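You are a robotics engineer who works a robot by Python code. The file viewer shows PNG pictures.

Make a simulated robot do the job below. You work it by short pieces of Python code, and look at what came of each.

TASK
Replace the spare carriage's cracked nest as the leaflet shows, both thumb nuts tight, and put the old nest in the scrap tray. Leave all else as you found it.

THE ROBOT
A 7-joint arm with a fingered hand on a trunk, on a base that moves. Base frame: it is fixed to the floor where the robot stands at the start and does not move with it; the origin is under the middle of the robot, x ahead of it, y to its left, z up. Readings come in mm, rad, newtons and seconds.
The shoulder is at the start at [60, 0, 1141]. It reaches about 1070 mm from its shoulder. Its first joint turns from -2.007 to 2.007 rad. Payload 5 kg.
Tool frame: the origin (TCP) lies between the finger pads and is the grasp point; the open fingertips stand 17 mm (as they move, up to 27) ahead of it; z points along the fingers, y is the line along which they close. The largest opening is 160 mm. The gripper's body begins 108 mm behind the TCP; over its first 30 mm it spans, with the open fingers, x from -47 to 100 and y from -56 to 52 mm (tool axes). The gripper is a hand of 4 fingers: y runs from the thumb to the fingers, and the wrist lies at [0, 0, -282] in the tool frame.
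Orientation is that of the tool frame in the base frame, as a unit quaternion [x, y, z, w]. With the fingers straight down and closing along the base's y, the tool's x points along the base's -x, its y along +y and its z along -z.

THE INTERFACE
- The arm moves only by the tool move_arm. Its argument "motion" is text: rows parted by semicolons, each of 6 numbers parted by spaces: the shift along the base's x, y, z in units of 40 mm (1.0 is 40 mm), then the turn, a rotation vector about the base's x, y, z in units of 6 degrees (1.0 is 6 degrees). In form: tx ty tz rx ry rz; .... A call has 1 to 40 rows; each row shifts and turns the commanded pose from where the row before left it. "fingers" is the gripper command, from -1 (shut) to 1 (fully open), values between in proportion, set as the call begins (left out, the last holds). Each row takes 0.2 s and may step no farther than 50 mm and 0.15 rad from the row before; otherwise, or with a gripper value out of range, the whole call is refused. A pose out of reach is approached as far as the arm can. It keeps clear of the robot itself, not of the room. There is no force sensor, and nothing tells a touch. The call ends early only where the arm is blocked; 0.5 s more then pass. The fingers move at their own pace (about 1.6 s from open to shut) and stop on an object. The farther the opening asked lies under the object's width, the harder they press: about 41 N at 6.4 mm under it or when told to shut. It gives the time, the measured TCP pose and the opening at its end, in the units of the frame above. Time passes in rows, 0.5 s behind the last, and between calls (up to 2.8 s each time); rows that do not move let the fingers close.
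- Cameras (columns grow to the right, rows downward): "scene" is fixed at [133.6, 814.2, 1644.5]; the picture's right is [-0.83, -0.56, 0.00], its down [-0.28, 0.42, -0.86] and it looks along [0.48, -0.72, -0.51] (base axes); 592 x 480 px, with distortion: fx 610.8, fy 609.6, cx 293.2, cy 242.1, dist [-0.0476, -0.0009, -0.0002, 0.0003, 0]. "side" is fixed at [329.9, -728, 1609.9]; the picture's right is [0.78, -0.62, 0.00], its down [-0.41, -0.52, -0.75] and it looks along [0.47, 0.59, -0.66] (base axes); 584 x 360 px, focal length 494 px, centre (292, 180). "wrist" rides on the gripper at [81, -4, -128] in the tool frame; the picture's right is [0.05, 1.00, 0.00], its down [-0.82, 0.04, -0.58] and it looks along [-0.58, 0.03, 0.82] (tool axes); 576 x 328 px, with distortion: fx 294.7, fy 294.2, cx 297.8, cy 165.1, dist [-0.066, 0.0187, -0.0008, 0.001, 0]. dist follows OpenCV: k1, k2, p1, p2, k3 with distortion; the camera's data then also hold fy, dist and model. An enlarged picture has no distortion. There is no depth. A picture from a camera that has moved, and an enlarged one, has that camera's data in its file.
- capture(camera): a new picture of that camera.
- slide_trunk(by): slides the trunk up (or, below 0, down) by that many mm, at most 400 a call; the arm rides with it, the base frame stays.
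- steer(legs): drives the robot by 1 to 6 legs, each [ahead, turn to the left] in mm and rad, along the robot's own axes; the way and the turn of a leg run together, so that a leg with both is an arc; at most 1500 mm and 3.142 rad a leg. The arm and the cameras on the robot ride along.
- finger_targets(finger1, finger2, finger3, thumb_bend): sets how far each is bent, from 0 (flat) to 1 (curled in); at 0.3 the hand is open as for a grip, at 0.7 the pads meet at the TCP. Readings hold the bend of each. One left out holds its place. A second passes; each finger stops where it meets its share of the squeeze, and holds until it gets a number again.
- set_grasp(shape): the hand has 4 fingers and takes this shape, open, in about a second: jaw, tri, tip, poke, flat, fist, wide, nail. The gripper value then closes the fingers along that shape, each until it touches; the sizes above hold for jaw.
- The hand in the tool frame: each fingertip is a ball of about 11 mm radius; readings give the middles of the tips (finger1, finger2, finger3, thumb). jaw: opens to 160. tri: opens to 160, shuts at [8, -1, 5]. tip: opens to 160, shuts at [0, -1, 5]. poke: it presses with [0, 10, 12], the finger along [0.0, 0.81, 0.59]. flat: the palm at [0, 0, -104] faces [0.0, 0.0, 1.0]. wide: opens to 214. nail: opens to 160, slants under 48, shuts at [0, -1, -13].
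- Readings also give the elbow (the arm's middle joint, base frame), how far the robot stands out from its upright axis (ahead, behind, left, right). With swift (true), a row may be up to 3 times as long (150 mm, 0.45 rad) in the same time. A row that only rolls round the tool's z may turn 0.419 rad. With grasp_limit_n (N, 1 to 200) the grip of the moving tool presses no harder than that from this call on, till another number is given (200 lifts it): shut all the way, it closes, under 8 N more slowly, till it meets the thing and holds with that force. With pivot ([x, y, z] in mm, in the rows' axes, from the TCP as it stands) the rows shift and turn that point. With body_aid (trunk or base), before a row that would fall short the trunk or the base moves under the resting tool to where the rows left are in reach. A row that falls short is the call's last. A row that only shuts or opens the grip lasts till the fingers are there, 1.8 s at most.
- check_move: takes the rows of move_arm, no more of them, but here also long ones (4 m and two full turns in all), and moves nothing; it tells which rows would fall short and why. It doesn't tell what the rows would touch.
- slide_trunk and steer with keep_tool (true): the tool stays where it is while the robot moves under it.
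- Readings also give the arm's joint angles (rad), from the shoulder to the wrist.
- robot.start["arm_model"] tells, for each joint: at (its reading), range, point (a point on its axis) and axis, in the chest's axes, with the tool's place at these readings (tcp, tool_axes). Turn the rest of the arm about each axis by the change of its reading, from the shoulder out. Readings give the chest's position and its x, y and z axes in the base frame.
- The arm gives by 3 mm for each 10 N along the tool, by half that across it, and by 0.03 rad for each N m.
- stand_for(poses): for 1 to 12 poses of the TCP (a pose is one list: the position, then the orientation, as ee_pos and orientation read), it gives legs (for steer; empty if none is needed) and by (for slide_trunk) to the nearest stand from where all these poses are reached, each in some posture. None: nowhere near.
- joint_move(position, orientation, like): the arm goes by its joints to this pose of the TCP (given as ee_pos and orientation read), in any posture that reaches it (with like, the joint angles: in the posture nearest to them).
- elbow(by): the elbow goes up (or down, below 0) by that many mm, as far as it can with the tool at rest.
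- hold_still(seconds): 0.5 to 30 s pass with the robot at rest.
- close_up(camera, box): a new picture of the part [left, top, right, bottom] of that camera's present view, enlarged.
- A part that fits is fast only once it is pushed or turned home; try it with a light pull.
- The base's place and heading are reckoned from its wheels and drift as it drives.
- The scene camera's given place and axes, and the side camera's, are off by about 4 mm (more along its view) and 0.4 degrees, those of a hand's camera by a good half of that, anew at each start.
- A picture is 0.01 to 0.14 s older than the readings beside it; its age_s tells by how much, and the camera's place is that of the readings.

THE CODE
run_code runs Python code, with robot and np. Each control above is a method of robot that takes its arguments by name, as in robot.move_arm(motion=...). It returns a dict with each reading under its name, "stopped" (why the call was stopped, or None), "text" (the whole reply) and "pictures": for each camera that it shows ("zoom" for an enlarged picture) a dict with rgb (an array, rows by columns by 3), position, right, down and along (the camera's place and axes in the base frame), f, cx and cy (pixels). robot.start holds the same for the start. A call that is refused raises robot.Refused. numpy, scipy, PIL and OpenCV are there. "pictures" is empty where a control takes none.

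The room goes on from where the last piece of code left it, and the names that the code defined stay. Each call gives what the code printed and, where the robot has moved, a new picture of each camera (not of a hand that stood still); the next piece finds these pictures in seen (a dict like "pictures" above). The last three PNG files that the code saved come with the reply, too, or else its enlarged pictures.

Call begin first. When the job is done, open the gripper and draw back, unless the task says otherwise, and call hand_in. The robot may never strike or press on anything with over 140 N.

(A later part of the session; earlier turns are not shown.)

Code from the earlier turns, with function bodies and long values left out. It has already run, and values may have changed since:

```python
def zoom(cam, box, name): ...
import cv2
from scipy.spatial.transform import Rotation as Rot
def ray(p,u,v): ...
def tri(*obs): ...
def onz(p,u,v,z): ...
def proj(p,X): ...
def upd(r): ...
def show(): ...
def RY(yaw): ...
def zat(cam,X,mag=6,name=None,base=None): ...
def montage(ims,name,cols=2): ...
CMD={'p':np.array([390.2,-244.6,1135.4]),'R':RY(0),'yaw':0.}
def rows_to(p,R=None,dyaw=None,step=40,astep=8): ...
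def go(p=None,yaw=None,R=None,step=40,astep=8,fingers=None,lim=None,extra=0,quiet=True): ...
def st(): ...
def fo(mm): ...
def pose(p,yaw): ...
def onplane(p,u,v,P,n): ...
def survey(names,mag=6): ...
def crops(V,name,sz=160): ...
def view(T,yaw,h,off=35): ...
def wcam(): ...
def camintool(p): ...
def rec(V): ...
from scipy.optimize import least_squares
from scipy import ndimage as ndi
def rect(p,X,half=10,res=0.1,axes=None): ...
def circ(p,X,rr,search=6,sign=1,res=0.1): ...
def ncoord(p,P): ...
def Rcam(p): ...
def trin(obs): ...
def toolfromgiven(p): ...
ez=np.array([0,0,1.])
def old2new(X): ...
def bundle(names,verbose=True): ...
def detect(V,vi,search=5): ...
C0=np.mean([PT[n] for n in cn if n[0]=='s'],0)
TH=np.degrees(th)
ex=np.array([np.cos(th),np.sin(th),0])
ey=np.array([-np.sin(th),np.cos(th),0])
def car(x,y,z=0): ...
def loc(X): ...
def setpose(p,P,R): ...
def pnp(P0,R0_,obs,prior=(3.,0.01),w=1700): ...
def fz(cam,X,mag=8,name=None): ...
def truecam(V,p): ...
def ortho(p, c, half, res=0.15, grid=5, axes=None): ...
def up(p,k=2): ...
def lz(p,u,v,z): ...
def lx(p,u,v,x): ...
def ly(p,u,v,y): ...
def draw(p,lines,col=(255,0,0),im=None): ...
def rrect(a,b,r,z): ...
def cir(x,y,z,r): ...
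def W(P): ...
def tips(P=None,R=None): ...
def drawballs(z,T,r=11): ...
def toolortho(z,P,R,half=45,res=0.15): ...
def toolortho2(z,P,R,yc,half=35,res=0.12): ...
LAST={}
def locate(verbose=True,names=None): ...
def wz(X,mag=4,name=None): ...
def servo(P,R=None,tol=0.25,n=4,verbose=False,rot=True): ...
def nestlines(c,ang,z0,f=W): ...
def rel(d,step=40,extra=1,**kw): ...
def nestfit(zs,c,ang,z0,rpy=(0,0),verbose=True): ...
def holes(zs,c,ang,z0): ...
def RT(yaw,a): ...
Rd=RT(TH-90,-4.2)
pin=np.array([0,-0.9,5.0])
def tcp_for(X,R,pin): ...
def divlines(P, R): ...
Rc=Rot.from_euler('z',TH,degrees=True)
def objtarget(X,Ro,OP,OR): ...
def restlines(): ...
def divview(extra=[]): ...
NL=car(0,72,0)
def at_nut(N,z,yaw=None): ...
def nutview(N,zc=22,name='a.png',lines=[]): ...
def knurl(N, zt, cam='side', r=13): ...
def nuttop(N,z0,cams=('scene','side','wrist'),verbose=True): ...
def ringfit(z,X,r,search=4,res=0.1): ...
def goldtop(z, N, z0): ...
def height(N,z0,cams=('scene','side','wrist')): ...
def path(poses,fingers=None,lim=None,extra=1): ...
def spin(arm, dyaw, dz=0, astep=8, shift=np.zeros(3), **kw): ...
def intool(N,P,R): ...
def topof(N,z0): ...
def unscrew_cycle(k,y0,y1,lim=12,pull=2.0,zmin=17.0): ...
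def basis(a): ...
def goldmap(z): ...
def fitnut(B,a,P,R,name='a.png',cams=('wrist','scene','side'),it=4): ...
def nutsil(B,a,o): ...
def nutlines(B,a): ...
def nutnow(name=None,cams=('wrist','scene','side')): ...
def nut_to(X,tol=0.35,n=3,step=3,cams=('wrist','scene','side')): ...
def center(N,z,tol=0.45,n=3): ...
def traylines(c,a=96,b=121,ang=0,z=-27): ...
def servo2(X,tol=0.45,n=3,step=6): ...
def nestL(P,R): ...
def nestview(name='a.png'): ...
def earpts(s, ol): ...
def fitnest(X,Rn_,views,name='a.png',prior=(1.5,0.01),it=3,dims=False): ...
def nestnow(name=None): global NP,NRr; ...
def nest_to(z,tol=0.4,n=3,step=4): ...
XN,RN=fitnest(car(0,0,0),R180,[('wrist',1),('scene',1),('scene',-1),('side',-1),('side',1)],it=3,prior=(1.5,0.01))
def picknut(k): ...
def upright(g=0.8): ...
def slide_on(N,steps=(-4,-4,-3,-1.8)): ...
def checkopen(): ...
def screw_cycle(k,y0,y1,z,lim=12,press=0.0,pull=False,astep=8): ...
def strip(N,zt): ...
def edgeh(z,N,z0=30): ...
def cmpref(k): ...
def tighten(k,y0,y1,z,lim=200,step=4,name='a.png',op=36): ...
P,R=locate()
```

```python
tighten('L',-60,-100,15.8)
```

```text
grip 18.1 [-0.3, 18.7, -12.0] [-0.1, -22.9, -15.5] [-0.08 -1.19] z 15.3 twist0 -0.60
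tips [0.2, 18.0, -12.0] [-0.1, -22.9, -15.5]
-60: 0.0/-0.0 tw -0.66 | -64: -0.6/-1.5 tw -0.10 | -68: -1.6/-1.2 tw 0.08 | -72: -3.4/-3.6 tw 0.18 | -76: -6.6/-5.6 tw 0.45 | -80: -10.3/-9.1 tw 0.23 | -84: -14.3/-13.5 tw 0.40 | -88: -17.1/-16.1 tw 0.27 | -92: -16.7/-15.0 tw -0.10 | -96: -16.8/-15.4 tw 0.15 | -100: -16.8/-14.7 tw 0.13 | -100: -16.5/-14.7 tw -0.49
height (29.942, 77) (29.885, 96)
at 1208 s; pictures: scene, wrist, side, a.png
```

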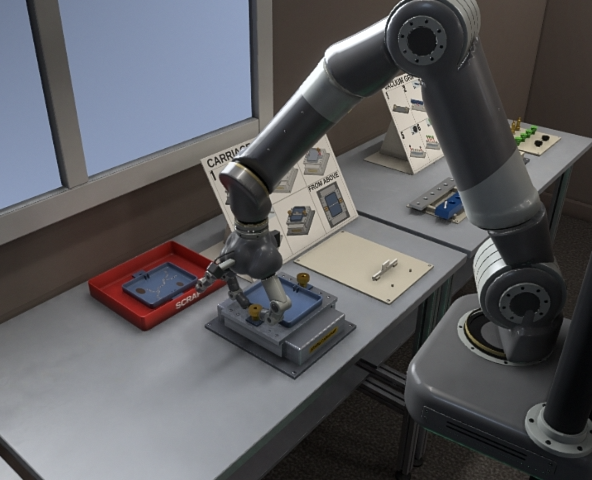

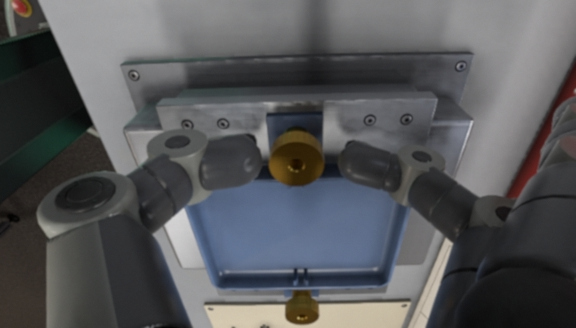

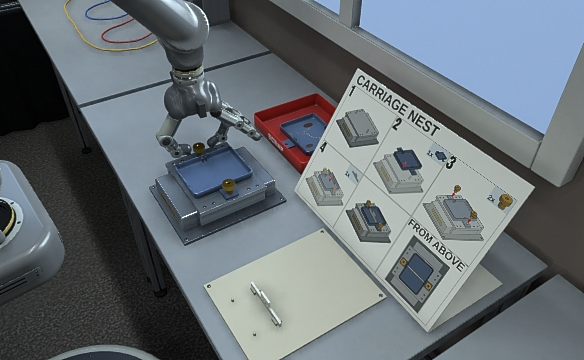

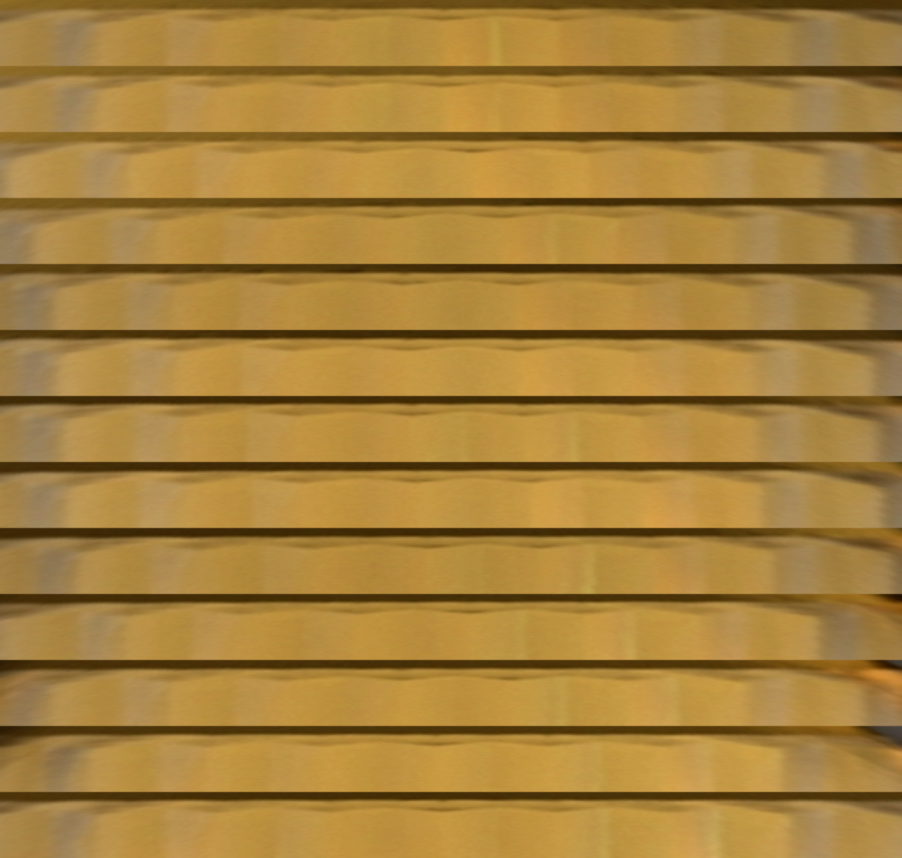

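```python
P,R=locate(False); CMD['p']=P.copy()
rel([0,0,20],step=5); rel([0,0,50],step=15)
go(car(0,20,110),yaw=TH-90,step=20,extra=1)
upd(robot.set_grasp(shape='tip'))
P,R=locate()
XN,RN=fitnest(XN,RN,[('wrist',1),('wrist',-1),('scene',1),('scene',-1),('side',-1),('side',1)],it=4,prior=(1.5,0.01),name='b.png')
Rslot=RN*Rot.from_euler('z',180,degrees=True); angN=np.degrees((Rslot*Rc.inv()).as_rotvec())[2]; print('nest angle',angN)
Rslot=Rot.from_euler('z',angN,degrees=True)*Rc; XS=XN.copy(); XS[2]=C0[2]
ims=[]
for s in (1,-1):
    z=wz(XS+Rslot.apply([0,49*s,12]),6); ims.append(rect(z,XS+Rslot.apply([0,49*s,15]),12,0.05,axes=(Rslot.apply([1,0,0]),Rslot.apply([0,-1,0]))))
    for x in (-2,2): cv2.line(ims[-1],(int(240+x*20),0),(int(240+x*20),480),(255,0,0),1)
    cv2.line(ims[-1],(0,240-s*20),(480,240-s*20),(255,0,0),1)
montage(ims,'c.png')
go(car(-30,-150,90),R=Rd,step=25,fingers=fo(24),lim=15,extra=2)
go(car(-54,-310,30),step=20,extra=2,quiet=False); show()
P,R=locate()
XD=car(-55,-310.3,-56); L=divlines(XD,Rc)
montage([draw(z,L) for z in [wz(XD+ey*35+ez*10,5),wz(XD+ez*20,5),fz('scene',XD+ez*10,10),fz('side',XD+ez*10,8)]],'a.png')
```

```text
true [ -1.18  17.7  109.82] vs cmd [-1.18 -2.3  -0.18] rot vs cmd [-0.09  0.09 -0.78] vs read [ 0.54  0.2  -0.2 ] ['sR0', 'sR1', 'sR2', 'sR3'] rms 0.08
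nest [-0.38 -0.1  -0.4 ] rot(local) [  -0.59   -0.02 -179.9 ] holes [ -0.26 -72.1   -0.38] [-0.5  71.9  -0.41] pts [18, 15, 20, 59, 16, 50] med 0.12 inl 0.89
nest angle 0.09596549923469017
t 1217.4 pos [ 611.3 -302.6  950.8] err [ 0.54 -0.86 -1.25] yaw -95.9 aerr [-0.07  0.14 -0.81] open 22.7 J [0.237, 0.353, -0.588, 2.114, 0.155, 0.82, -1.157] roll [5.934, -2.094] chest [205.4, -0.3, 1140.8]
t 1217.4 pos [ 611.3 -302.6  950.8] q [0.747, 0.664, 0.023, 0.027] open 22.7 tips [[30.1, 120.8, -10.8], [0.1, 21.0, 7.2], [-29.8, 125.1, -14.8], [0.4, -25.3, 4.4]] bend [0.04, 0.64, 0.02, 0.64] J [0.237, 0.353, -0.588, 2.114, 0.155, 0.82, -1.157]
true [ -52.83 -310.26   28.85] vs cmd [ 1.17 -0.26 -1.15] rot vs cmd [-0.12  0.07 -0.81] vs read [0.28 0.24 0.03] ['b2'] rms 0.00
at 1217 s; pictures: scene, wrist, side, b.png, c.png, a.png
```

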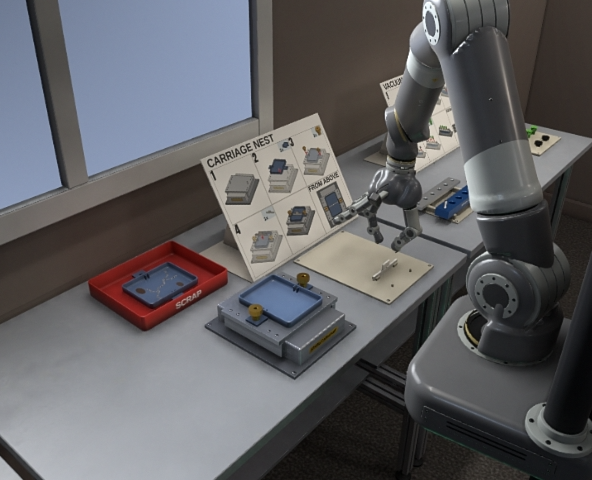

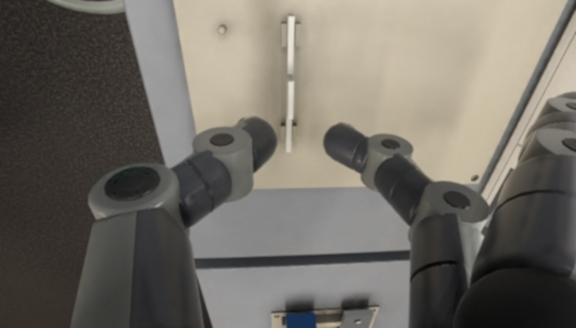

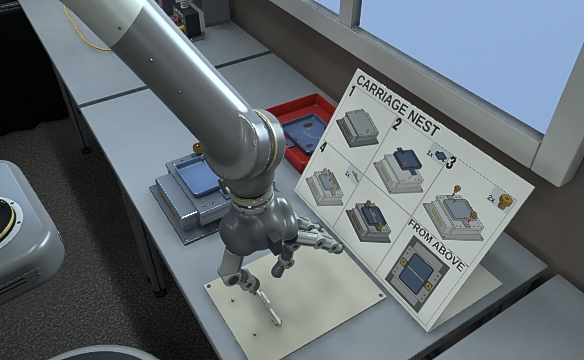

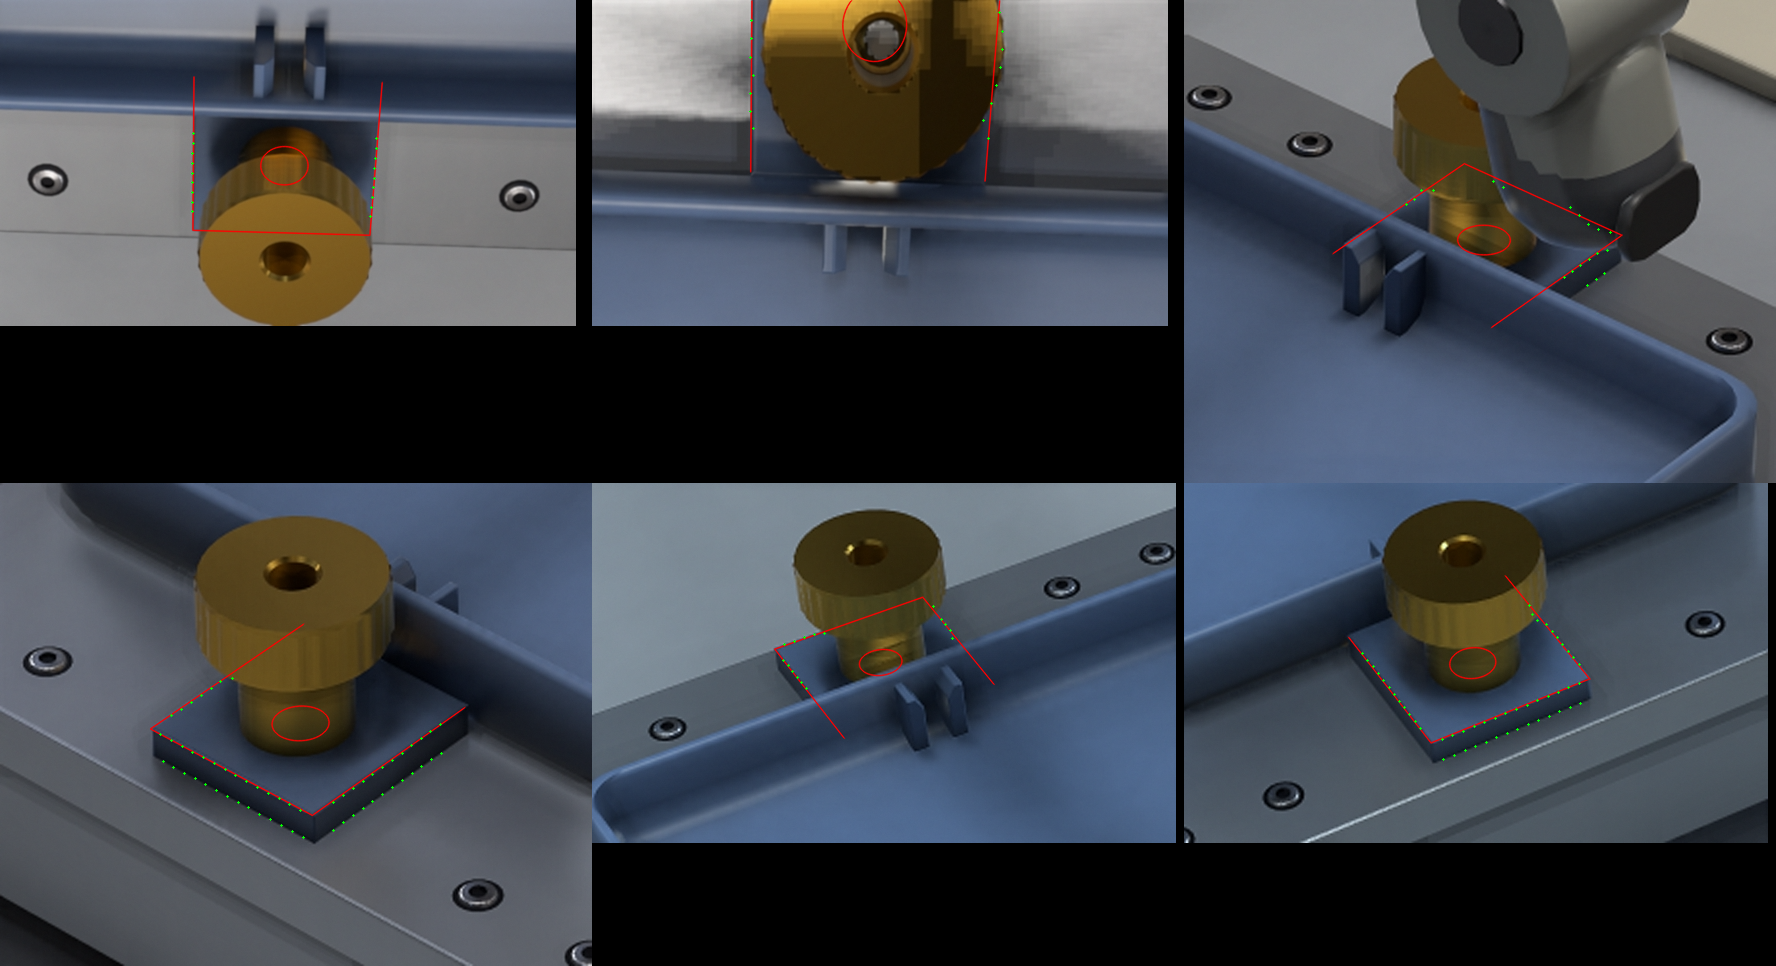

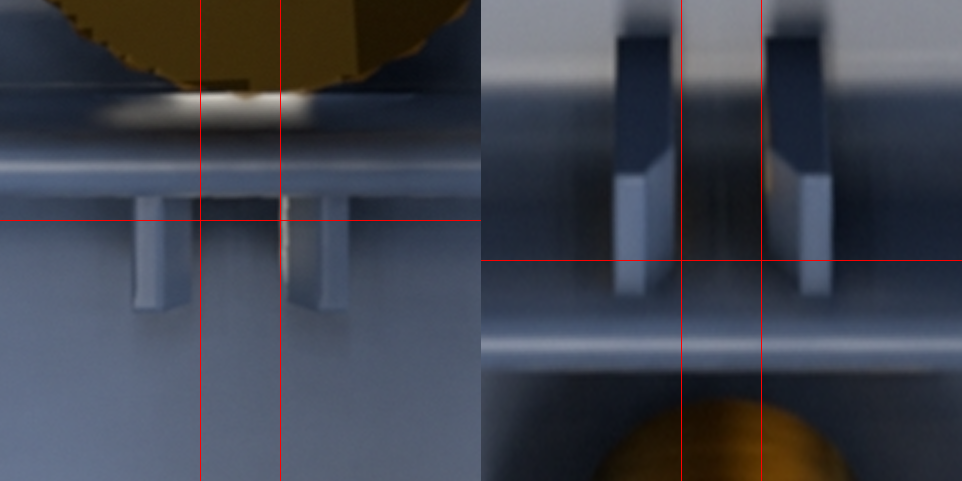

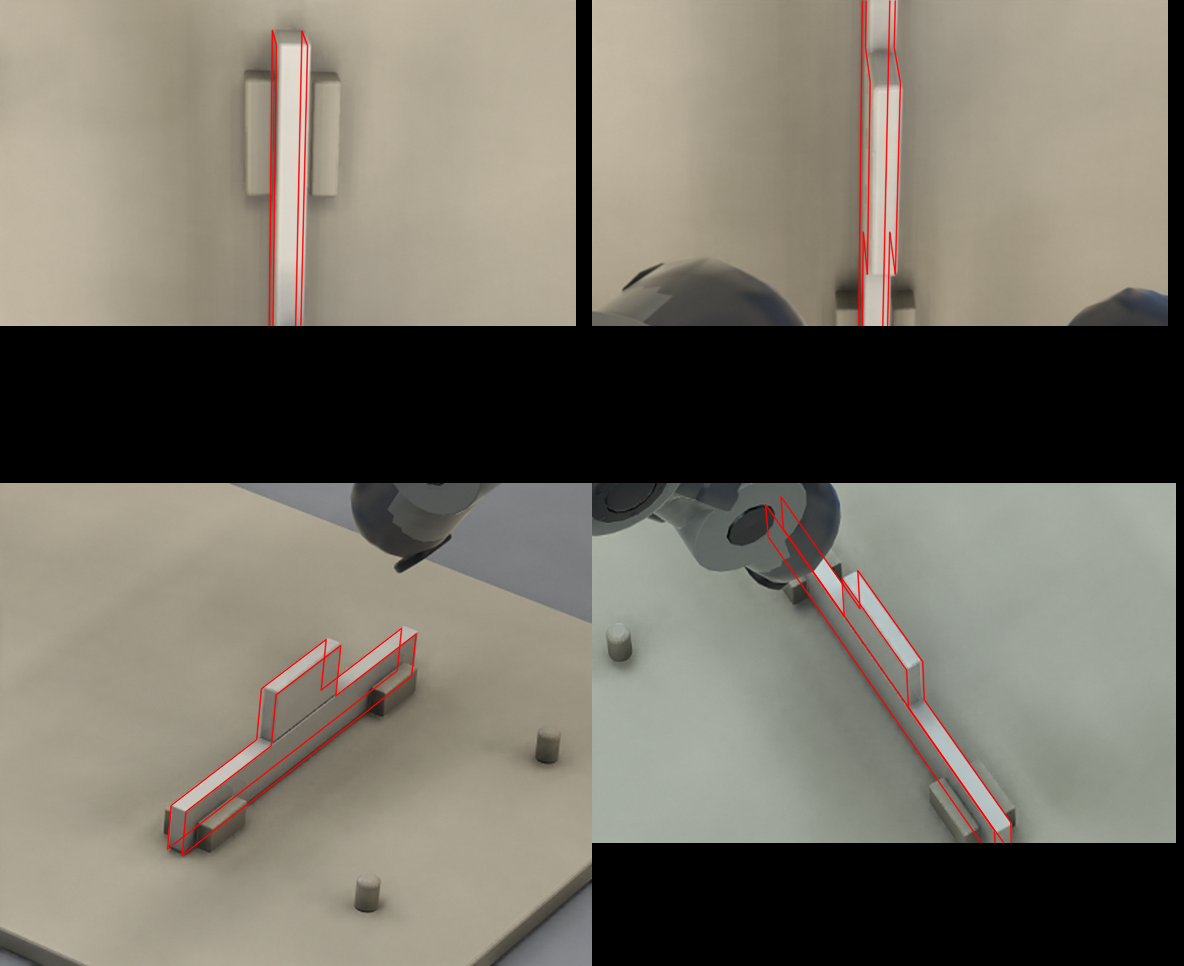

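```python
DV={'L':50.3,'t':2.0,'h':12.0}
def divpts(ol):
    L,t,h=DV['L'],DV['t'],DV['h']; P=[];T=[]
    side=1 if ol[0]>0 else -1; oblique=abs(ol[0])>0.2*ol[2]
    for sy in (1,-1):
        for y in np.arange(24,49,2.):
            if oblique:
                for sx in (1,-1): P.append([sx*t,sy*y,h]);T.append([0,1,0])
                P.append([side*t,sy*y,0]);T.append([0,1,0])
            else:
                P.append([-side*t,sy*y,h]);T.append([0,1,0]); P.append([side*t,sy*y,0]);T.append([0,1,0])
        for x in (-1,0,1): P.append([x,sy*L,h]);T.append([1,0,0])
        if oblique:
            for z in np.arange(2,11,1.5):
                P.append([side*t,sy*L,z]);T.append([0,0,1])
                if sy*ol[1]>L: P.append([-side*t,sy*L,z]);T.append([0,0,1])
        if sy*ol[1]>L+10:
            for x in (-1,0,1): P.append([x,sy*L,0]);T.append([1,0,0])
    return np.array(P,float),np.array(T,float)
def fitdiv(X,Rr,views,name='a.png',it=3,prior=(1.0,0.01),dims=False,extra=[]):
    zs=[]
    for cam,s in views:
        Pe=X+Rr.apply([0,36*s,8]); zs.append((wz(Pe,5) if cam=='wrist' else fz(cam,Pe,16 if cam=='scene' else 12),s))
    for k in range(it):
        M=[]
        for zi,(z,s) in enumerate(zs):
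            im=ndi.gaussian_filter(np.log(z['rgb'].astype(np.float32)+15),(0.8,0.8,0))
            Pl,Tl=divpts(Rr.inv().apply(z['position']-X)); keep=Pl[:,1]*s>0; Pl,Tl=Pl[keep],Tl[keep]
            Pw=X+Rr.apply(Pl); uv=proj(z,Pw); tv=proj(z,Pw+Rr.apply(Tl))-uv
            sc=z['f']/((Pw[0]-z['position'])@z['along'])
            for j in range(len(Pl)):
                tt=tv[j]/np.linalg.norm(tv[j]); nn=np.array([-tt[1],tt[0]]); ts=np.arange(-1,1.001,0.04)*(1.2 if k==0 else 0.8)*sc
                q=uv[j]+ts[:,None]*nn
                if q.min()<4 or q[:,0].max()>im.shape[1]-5 or q[:,1].max()>im.shape[0]-5: continue
                v=np.mean([[ndi.map_coordinates(im[...,c],[q[:,1]+o*tt[1],q[:,0]+o*tt[0]],order=1) for c in range(3)] for o in(-2,0,2)],0)
                g=np.linalg.norm(ndi.gaussian_filter1d(v,1.0/(ts[1]-ts[0]),axis=1,order=1),axis=0)/(ts[1]-ts[0]); i0=g.argmax()
                if g[i0]>0.035 and 2<i0<len(ts)-3: M.append((zi,Pl[j],q[i0],nn,sc))
        def f(x):
            Xn=X+x[:3];Q=Rot.from_rotvec(x[3:6]/100)*Rr; out=[]
            for zi,(z,s) in enumerate(zs):
                m=[a for a in M if a[0]==zi]
                if not m: continue
                Pl=np.array([a[1] for a in m])
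                if dims:
                    Pl=Pl.copy(); Pl[:,1]+=np.sign(Pl[:,1])*(np.abs(Pl[:,1])>49.5)*x[6]; Pl[:,0]+=np.sign(Pl[:,0])*(np.abs(Pl[:,0])>1.5)*x[7]; Pl[:,2]+=(Pl[:,2]>11.2)*x[8]
                U=proj(z,Xn+Q.apply(Pl)); out+=list(((U-np.array([a[2] for a in m]))*np.array([a[3] for a in m])).sum(1)/m[0][4])
            return np.concatenate([out,x[:3]/prior[0]*0.15,x[3:6]/100/prior[1]*0.15,x[6:]*0.1])
        sol=least_squares(f,np.zeros(9),loss='cauchy',f_scale=0.15); X=X+sol.x[:3];Rr=Rot.from_rotvec(sol.x[3:6]/100)*Rr
        if dims: DV['L']+=sol.x[6];DV['t']+=sol.x[7];DV['h']+=sol.x[8]
    res=sol.fun[:-9]
    print('divider',loc(X),'rot',np.degrees(Rc.inv().apply((Rr*Rc.inv()).as_rotvec())),'ends',loc(X+Rr.apply([0,50,0])),loc(X+Rr.apply([0,-50,0])),[sum(1 for m in M if m[0]==i) for i in range(len(zs))],'med %.2f inl %.2f'%(np.median(np.abs(res)),np.mean(np.abs(res)<0.3)))
    if name:
        ims=[]
        for zi,(z,s) in enumerate(zs):
            im=draw(z,extra,(0,255,255),draw(z,divlines(X,Rr)))
            for m in M:
                if m[0]==zi: cv2.circle(im,tuple(int(round(t)) for t in m[2]),1,(0,255,0),-1)
            ims.append(im)
        montage(ims,name,3)
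    return X,Rr
XD,RD=fitdiv(XD,Rc,[('wrist',1),('scene',1),('scene',-1),('side',-1)],dims=True,name=None); print(DV)
P,R=locate(False); CMD['p']=P.copy()
go(tcp_for(XD+ez*40,Rd,pin),R=Rd*R.inv()*CMD['R'],step=12,extra=1); P,R=locate()
go(CMD['p']+tcp_for(XD+ez*28,Rd,pin)-P,step=5,extra=1); P,R=locate()
go(CMD['p']+(tcp_for(XD+ez*20,Rd,pin)-P)*[0.7,0.7,1],step=3,extra=1); P,R=locate(); print('pinch',loc(P+R.apply(pin)))
go(fingers=fo(12),lim=15,extra=4); go(fingers=-1,lim=15,extra=6); show(); P,R=locate()
DP=R.inv().apply(XD-P); DR=R.inv()*RD
rel([0,0,8],step=2); rel([0,0,12],step=4); P,R=locate()
X,Rr=fitdiv(P+R.apply(DP),R*DR,[('wrist',1),('wrist',-1),('scene',1),('side',1),('side',-1)],it=4); DP=R.inv().apply(X-P); DR=R.inv()*Rr; print(DP)
```

```text
divider [ -54.37 -310.8   -55.99] rot [-0.63 -2.41 -0.48] ends [ -53.94 -260.81  -56.53] [ -54.8  -360.8   -55.46] [32, 50, 47, 50] med 0.03 inl 0.86
{'L': np.float64(50.39929162762021), 't': np.float64(2.0233576922273824), 'h': np.float64(11.810192634251344)}
true [ -55.81 -312.17  -11.17] vs cmd [-1.97 -1.37 -0.23] rot vs cmd [-0.12  0.18 -0.57] vs read [0. 0. 0.] [] rms 0.00
true [ -54.1  -310.02  -22.15] vs cmd [-2.23 -0.59  0.57] rot vs cmd [-0.14  0.16 -0.57] vs read [0. 0. 0.] [] rms 0.00
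true [ -53.38 -310.75  -30.78] vs cmd [-1.69 -0.77  0.73] rot vs cmd [-0.13  0.27 -0.55] vs read [ 0.27  0.04 -0.17] ['b3'] rms 0.00
pinch [ -53.93 -310.75  -35.83]
t 1224.5 pos [ 611.  -302.6  892.7] q [0.741, 0.671, 0.024, 0.026] open 0.6 tips [[29.5, 99.4, 2.7], [0.7, 10.6, 6.1], [-30.3, 96.9, 4.4], [-0.5, -11.0, 3.9]] bend [0.24, 0.7, 0.25, 0.7] J [0.321, 0.468, -0.497, 2.136, 0.311, 0.675, -1.237]
true [ -53.9  -310.61  -30.3 ] vs cmd [-2.21 -0.63  1.21] rot vs cmd [-0.14  0.21 -0.56] vs read [0. 0. 0.] [] rms 0.00
true [ -53.76 -310.6   -10.81] vs cmd [-2.08 -0.62  0.7 ] rot vs cmd [-0.23  0.14 -0.55] vs read [0. 0. 0.] [] rms 0.00
divider [ -54.76 -312.46  -38.45] rot [-3.13  5.42 -1.43] ends [ -53.65 -262.55  -41.24] [ -55.87 -362.37  -35.67] [29, 6, 12, 21, 19] med 0.15 inl 0.75
[-1.8 -3.  27.5]
at 1227 s; pictures: scene, wrist, side, a.png
```

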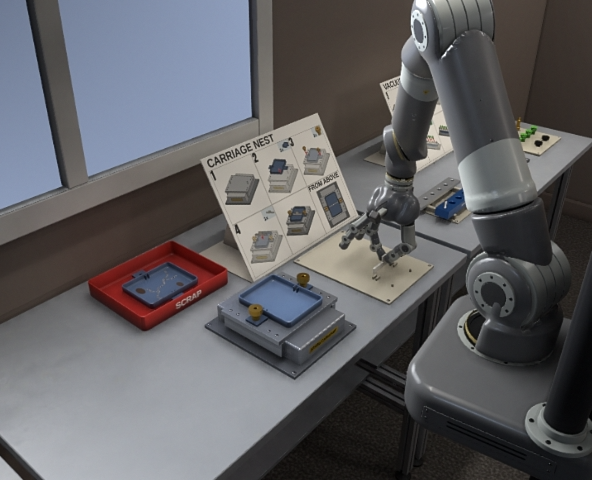

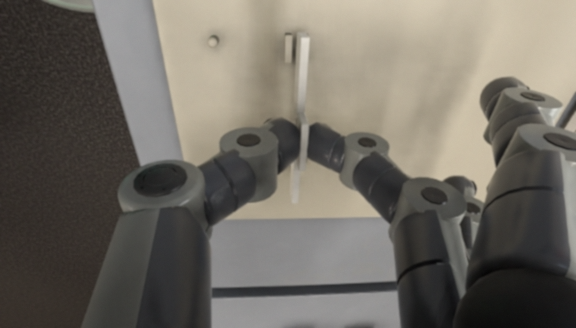

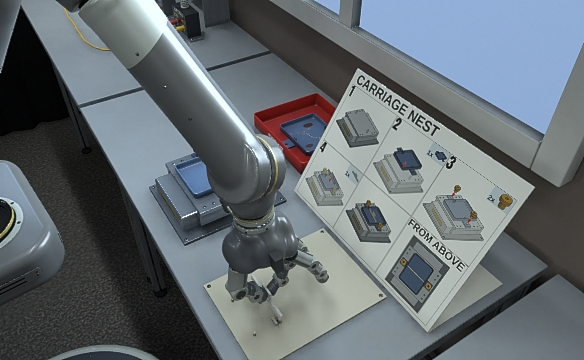

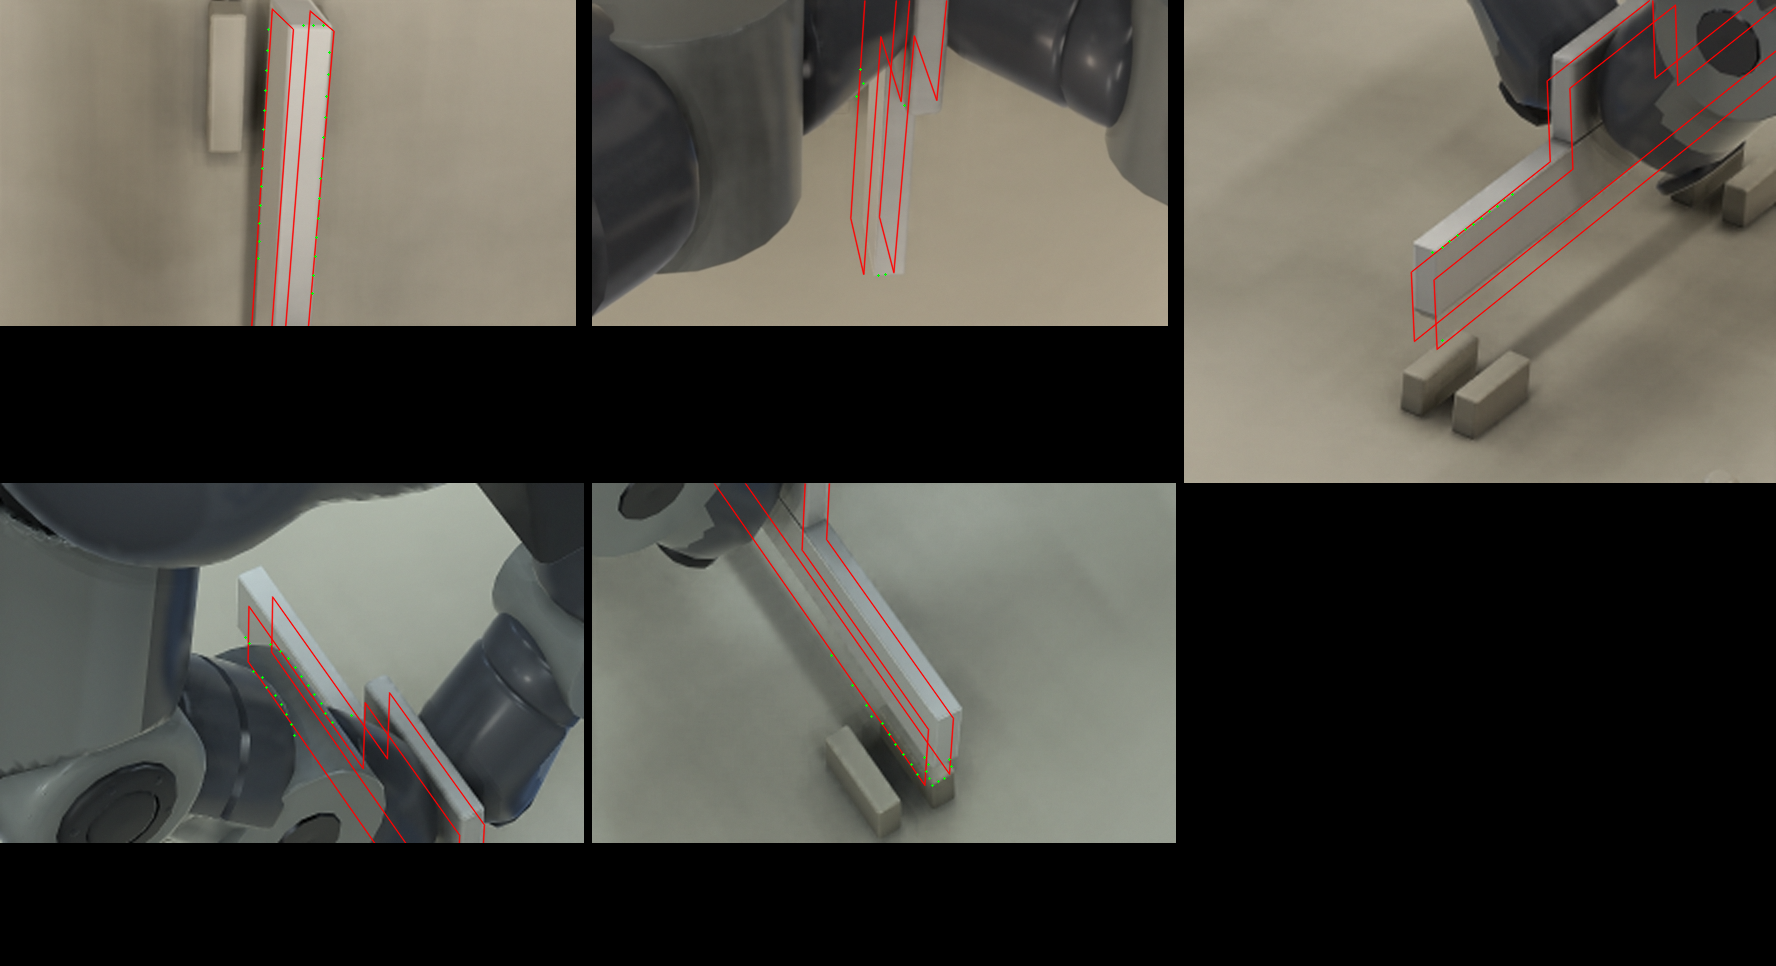

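```python
DV={'L':50.3,'t':2.0,'h':11.9}
DP=Rd.inv().apply(-ez*25.4)+np.array([0,-0.6,0]); DP=Rd.inv().apply(car(0,0,-56)-car(0.6,0.1,-30.6)); DR=Rd.inv()*Rc
rel([0,0,90],step=15); P,R=locate(False); CMD['p']=P.copy()
go(car(0,0,80),step=20,extra=1,quiet=False)
P,R=locate()
Pt,Rt_=objtarget(XS+ez*26,Rslot,DP,DR)
go(CMD['p']+Pt-P,R=Rt_*R.inv()*CMD['R'],step=6,extra=1); P,R=locate(); show()
X=P+R.apply(DP); Rr=R*DR
ZS=[wz(X+Rr.apply([0,38,8]),5),wz(X+Rr.apply([0,-38,8]),6),fz('scene',X+Rr.apply([0,36,8]),16),fz('side',X+Rr.apply([0,36,8]),12),fz('side',X+Rr.apply([0,-36,8]),12),fz('scene',X+Rr.apply([0,-36,8]),16)]
montage([draw(z,divlines(X,Rr)) for z in ZS],'a.png',3); print(loc(X))
```

```text
t 1232.1 pos [ 695.4    1.6 1003.5] err [-1.07  0.56  1.45] yaw -95.9 aerr [-0.09 -0.28 -0.56] open 0.5 J [-0.316, 0.141, -0.344, 2.175, -0.171, 0.883, -0.187] roll [5.236, -2.793] chest [205.2, 1.3, 1141.3]
true [-1.19  0.04 81.85] vs cmd [-1.19  0.04  1.85] rot vs cmd [-0.07 -0.23 -0.59] vs read [ 0.01 -0.13  0.11] ['sR2'] rms 0.00
true [ 0.67  0.05 50.42] vs cmd [-0.74  0.08  0.86] rot vs cmd [-0.27  0.02 -0.48] vs read [ 0.31  0.49 -0.06] ['sR2', 'b1'] rms 0.03
t 1233.6 pos [697.9  -0.  972.5] q [0.741, 0.67, 0.021, 0.027] open 0.5 tips [[29.8, 96.8, 4.5], [0.7, 10.6, 6.1], [-30.3, 96.4, 4.0], [-0.5, -11.0, 3.9]] bend [0.25, 0.7, 0.26, 0.7] J [-0.368, 0.211, -0.403, 2.189, -0.094, 0.805, -0.209]
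[-0.04 -0.15 25.02]
at 1234 s; pictures: scene, wrist, side, a.png
```

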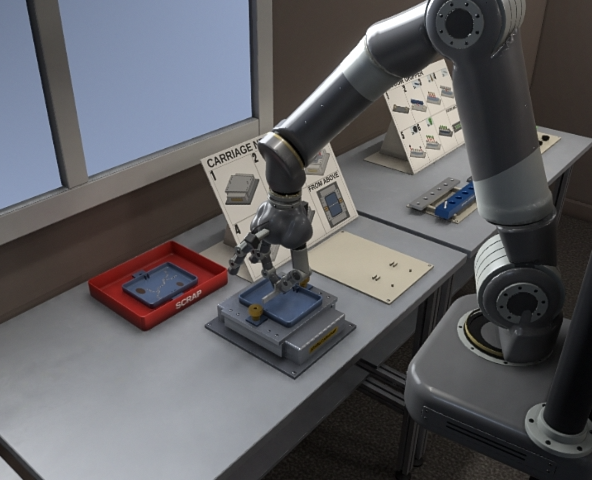

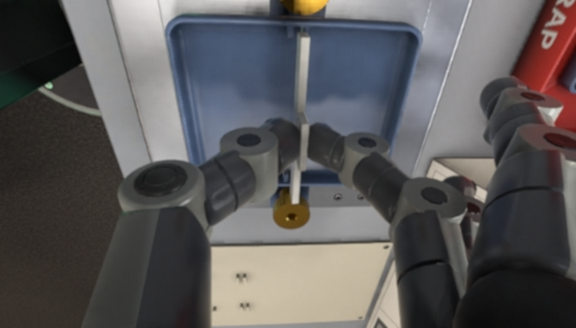

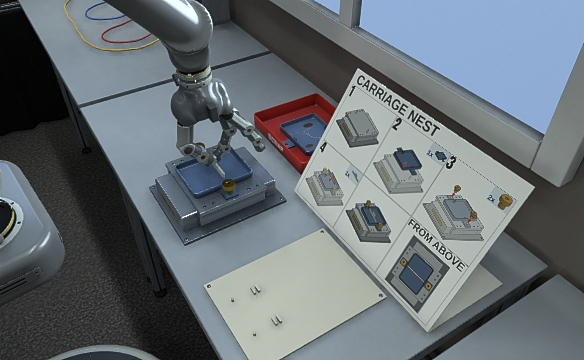

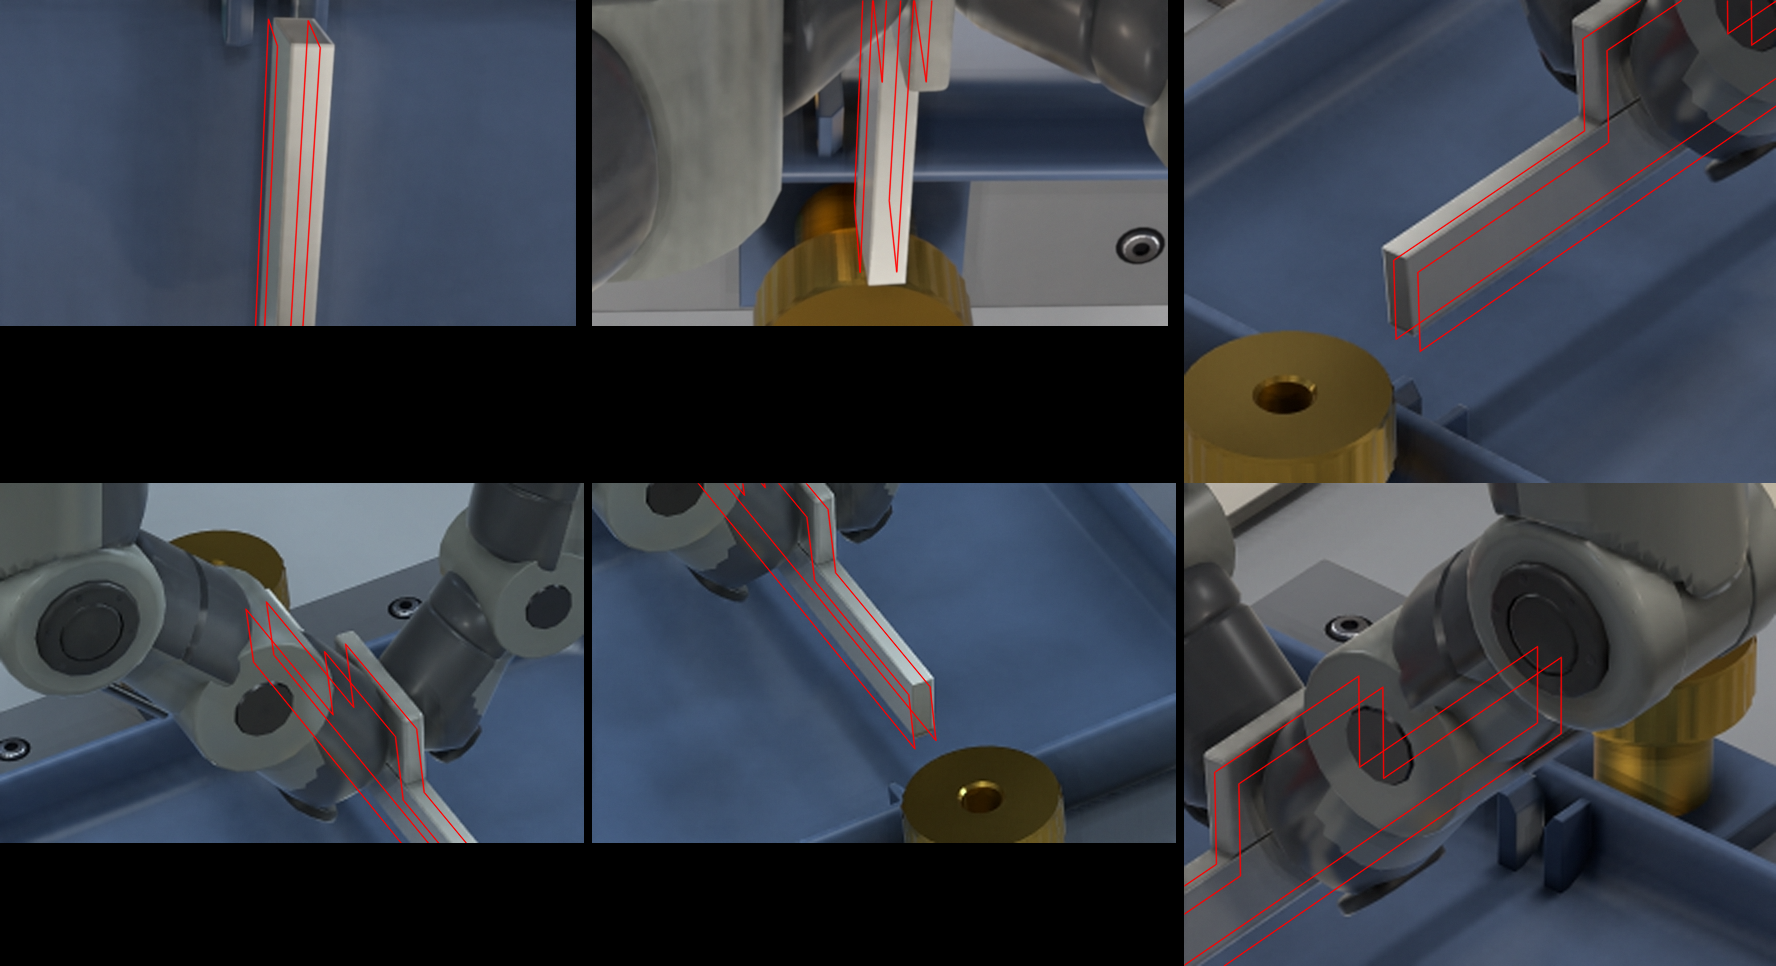

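```python
print(CMD); print(DP,DR.as_rotvec() if hasattr(DR,'as_rotvec') else DR); print(LAST)
for z in ZS: print({k:(v if k!='rgb' else v.shape) for k,v in z.items()})
```

```text
{'p': array([697.86,   0.86, 971.6 ]), 'R': Rotation.from_matrix(array([[ 0.09,  0.99,  0.07],
                            [ 1.  , -0.09, -0.01],
                            [ 0.  ,  0.07, -1.  ]])), 'yaw': np.float64(-95.92360937198043)}
[-0.1  -2.46 25.29] [-2.18 -2.18 -0.08]
{'P': array([697.14,   1.02, 972.47]), 'R': Rotation.from_matrix(array([[ 0.1 ,  0.99,  0.07],
                            [ 1.  , -0.1 , -0.01],
                            [-0.  ,  0.07, -1.  ]])), 'cam': {'position': array([ 690.93,   81.84, 1099.86]), 'right': array([ 1.  , -0.05,  0.07]), 'down': array([-0.08, -0.81,  0.58]), 'along': array([ 0.03, -0.59, -0.81]), 'f': 294.7, 'cx': 297.8, 'cy': 165.1, 'fy': 294.2, 'dist': array([-0.07,  0.02, -0.  ,  0.  ,  0.  ]), 'model': 'radial', 'age_s': 0.024, 'rgb': array([[[ 18,  19,  18],
        [ 17,  19,  17],
        [ 18,  21,  19],
        ...,
        [178, 156, 149],
        [165, 127, 120],
        [136,  82,  75]],

       [[ 17,  19,  18],
        [ 18,  21,  19],
        [ 17,  21,  18],
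        ...,
        [173, 144, 137],
        [154, 107, 101],
        [131,  67,  61]],

       [[ 18,  20,  18],
        [ 18,  20,  18],
        [ 17,  21,  18],
        ...,
        [161, 120, 114],
        [141,  81,  75],
        [127,  51,  45]],

       ...,

       [[ 56,  49,  43],
        [ 56,  50,  43],
        [ 55,  49,  43],
        ...,
        [ 22,  22,  23],
        [ 22,  22,  24],
        [ 21,  22,  24]],

       [[ 56,  50,  44],
        [ 56,  49,  44],
        [ 57,  51,  45],
        ...,
        [ 22,  22,  24],
        [ 22,  22,  24],
        [ 22,  22,  24]],

       [[ 55,  48,  44],
        [ 55,  48,  43],
        [ 56,  49,  43],
        ...,
        [ 20,  21,  23],
        [ 21,  21,  23],
        [ 22,  21,  23]]], shape=(328, 576, 3), dtype=uint8), 'ee': (array([697.9,  -0. , 972.5]), array([0.74, 0.67, 0.02, 0.03]))}, 'n': 2}
{'position': array([ 690.93,   81.84, 1099.86]), 'right': array([ 1.  , -0.05,  0.07]), 'down': array([-0.08, -0.81,  0.58]), 'along': array([ 0.03, -0.59, -0.81]), 'f': 1424.6, 'cx': 275.1, 'cy': 668.9, 'age_s': 0.024, 'rgb': (326, 576, 3), 'ee': (array([697.9,  -0. , 972.5]), array([0.74, 0.67, 0.02, 0.03]))}
{'position': array([ 690.93,   81.84, 1099.86]), 'right': array([ 1.  , -0.05,  0.07]), 'down': array([-0.08, -0.81,  0.58]), 'along': array([ 0.03, -0.59, -0.81]), 'f': 1747.6, 'cx': 310.2, 'cy': 56.1, 'age_s': 0.024, 'rgb': (326, 576, 3), 'ee': (array([697.9,  -0. , 972.5]), array([0.74, 0.67, 0.02, 0.03]))}
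{'position': array([ 128.07,  813.83, 1644.76]), 'right': array([-0.83, -0.55,  0.01]), 'down': array([-0.28,  0.42, -0.86]), 'along': array([ 0.48, -0.72, -0.5 ]), 'f': 9471.1, 'cx': 685.9, 'cy': -630.7, 'age_s': 0.077, 'rgb': (483, 592, 3), 'ee': (array([697.9,  -0. , 972.5]), array([0.74, 0.67, 0.02, 0.03]))}
{'position': array([ 325.28, -729.13, 1611.53]), 'right': array([ 0.78, -0.62,  0.01]), 'down': array([-0.41, -0.52, -0.75]), 'along': array([ 0.47,  0.59, -0.66]), 'f': 5930.5, 'cx': 1329.9, 'cy': 497.8, 'age_s': 0.091, 'rgb': (360, 584, 3), 'ee': (array([697.9,  -0. , 972.5]), array([0.74, 0.67, 0.02, 0.03]))}
{'position': array([ 325.28, -729.13, 1611.53]), 'right': array([ 0.78, -0.62,  0.01]), 'down': array([-0.41, -0.52, -0.75]), 'along': array([ 0.47,  0.59, -0.66]), 'f': 5934.6, 'cx': 1150.0, 'cy': 278.4, 'age_s': 0.091, 'rgb': (360, 584, 3), 'ee': (array([697.9,  -0. , 972.5]), array([0.74, 0.67, 0.02, 0.03]))}
{'position': array([ 128.07,  813.83, 1644.76]), 'right': array([-0.83, -0.55,  0.01]), 'down': array([-0.28,  0.42, -0.86]), 'along': array([ 0.48, -0.72, -0.5 ]), 'f': 9471.1, 'cx': 317.8, 'cy': -380.4, 'age_s': 0.077, 'rgb': (483, 592, 3), 'ee': (array([697.9,  -0. , 972.5]), array([0.74, 0.67, 0.02, 0.03]))}
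at 1234 s; pictures: none, as the robot has not moved
```

```python
print(DV)
obs=[(0,[-2,50.3,0],(274,18)),(0,[2,50.3,0],(315,18)),(0,[-2,50.3,11.9],(290,43)),(0,[2,50.3,11.9],(334,44)),
(1,[-2,-50.3,11.9],(276,285)),(1,[2,-50.3,11.9],(313,282)),
(2,[2,50.3,11.9],(198,248)),(2,[-2,50.3,11.9],(224,258)),(2,[-2,50.3,0],(229,334)),(2,[2,50.3,0],(205,324)),
(4,[-2,-50.3,11.9],(320,202)),(4,[2,-50.3,11.9],(342,194)),(4,[-2,-50.3,0],(322,254))]
X0=LAST['P']+LAST['R'].apply(DP); R0=LAST['R']*DR
def f(x):
    X=X0+x[:3];Q=Rot.from_rotvec(x[3:6]/100)*R0;o=[]
    for zi,pl,uv in obs:
        z=ZS[zi];Pw=X+Q.apply(pl);sc=z['f']/((Pw-z['position'])@z['along'])
        o+=list((proj(z,Pw[None])[0]-uv)/sc)
    return np.array(o)
s=least_squares(f,np.zeros(6));X1=X0+s.x[:3];R1=Rot.from_rotvec(s.x[3:6]/100)*R0
print(loc(X0),loc(X1),np.degrees(Rc.inv().apply((R1*Rc.inv()).as_rotvec())),np.round(s.fun,2))
montage([draw(z,divlines(X1,R1)) for z in ZS],'a.png',3)
```

```text
{'L': 50.3, 't': 2.0, 'h': 11.9}
[-0.04 -0.15 25.02] [ 0.35  0.2  27.12] [-0.09  2.87  0.09] [ 0.07 -0.12 -0.   -0.01  0.03  0.13 -0.05  0.14  0.04 -0.11  0.01  0.04  0.15 -0.28 -0.08 -0.18 -0.02  0.33 -0.01  0.21 -0.05 -0.21 -0.15 -0.09
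  0.11  0.21]
at 1234 s; pictures: a.png
```

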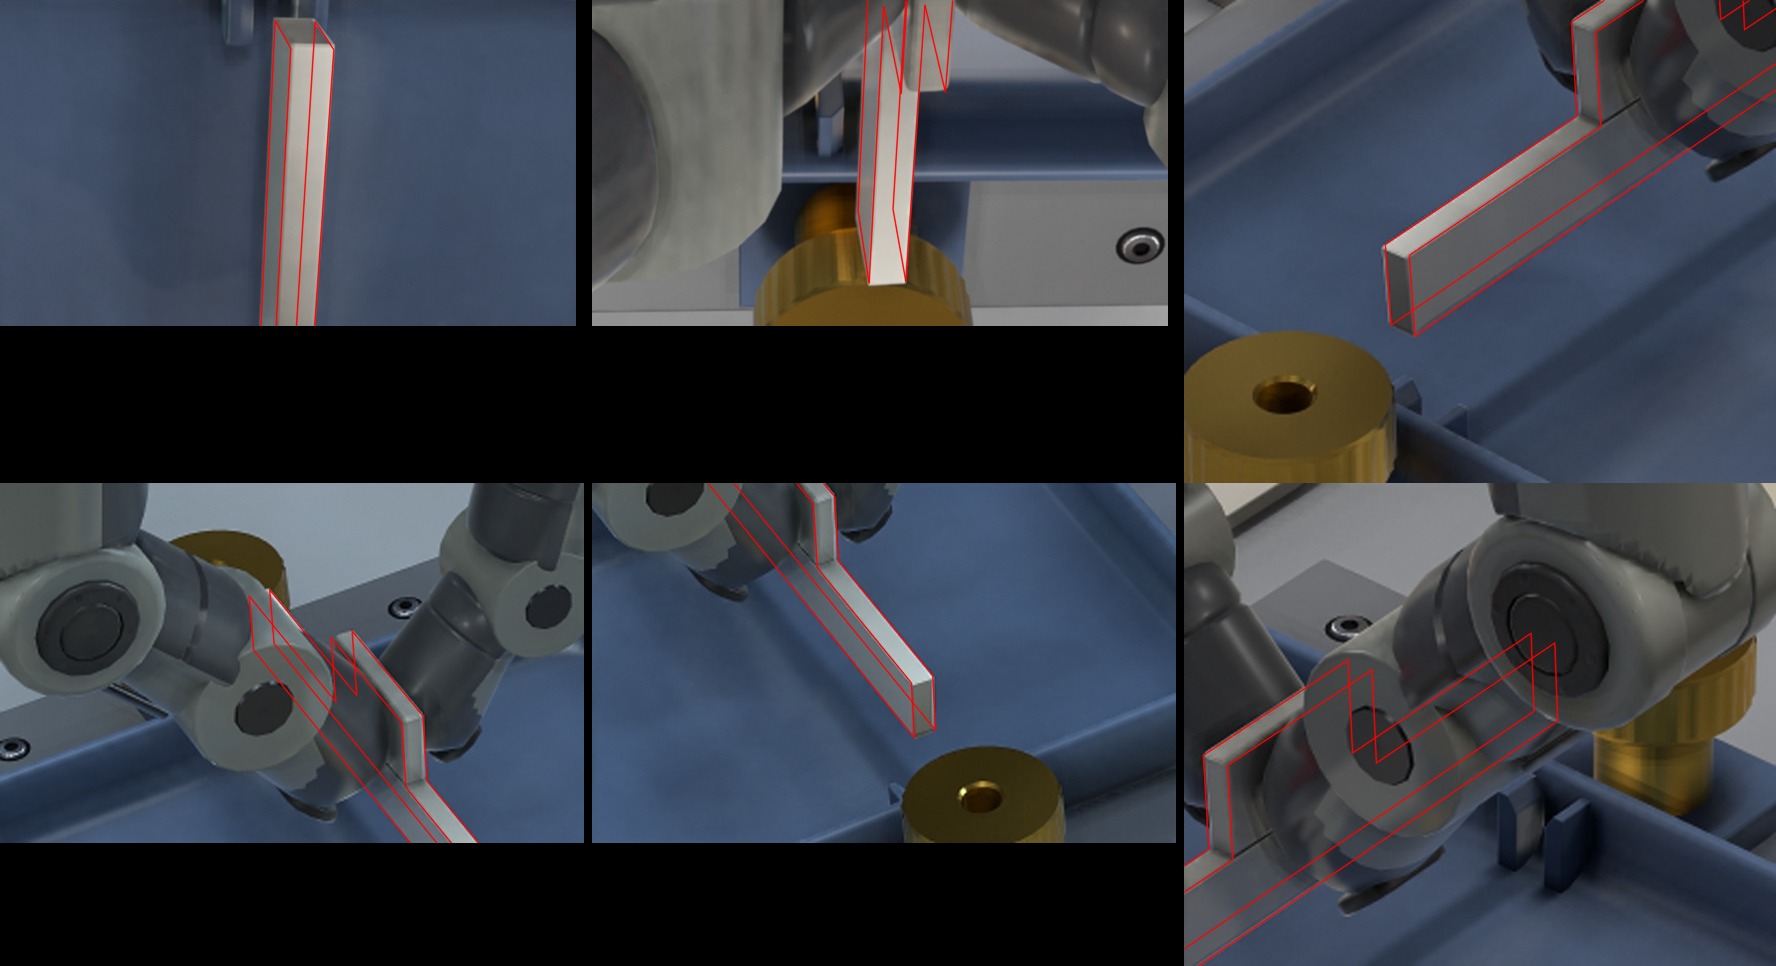

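```python
DP=LAST['R'].inv().apply(X1-LAST['P']); DR=LAST['R'].inv()*R1
def divto(z,dx=0,dy=0,step=3):
    Pt,Rt=objtarget(XS+ez*z+ex*dx+ey*dy,Rslot,DP,DR)
    go(CMD['p']+(Pt-LAST['P']),R=Rt*LAST['R'].inv()*CMD['R'],step=step,astep=1.5,extra=2)
    P,R=locate(False)
    X=P+R.apply(DP);Q=R*DR
    print('TCP',loc(P),'div',loc(X),np.degrees(Rc.inv().apply((Q*Rc.inv()).as_rotvec())))
    return X,Q
print(loc(XS))
X,Q=divto(19.5)
X,Q=fitdiv(X,Q,[('wrist',1),('wrist',-1),('scene',1),('side',-1)],extra=divlines(XS+ez*4.5,Rslot),prior=(0.7,0.01))
```

```text
[-0.38 -0.1   0.  ]
TCP [-1.57  0.23 42.69] div [-0.61  0.55 19.41] [ 0.33 -0.25  0.07]
divider [-0.7   0.3  19.14] rot [0.07 0.46 0.  ] ends [-0.71 50.3  19.2 ] [ -0.7  -49.7   19.08] [29, 28, 57, 56] med 0.08 inl 0.88
at 1235 s; pictures: scene, wrist, side, a.png
```

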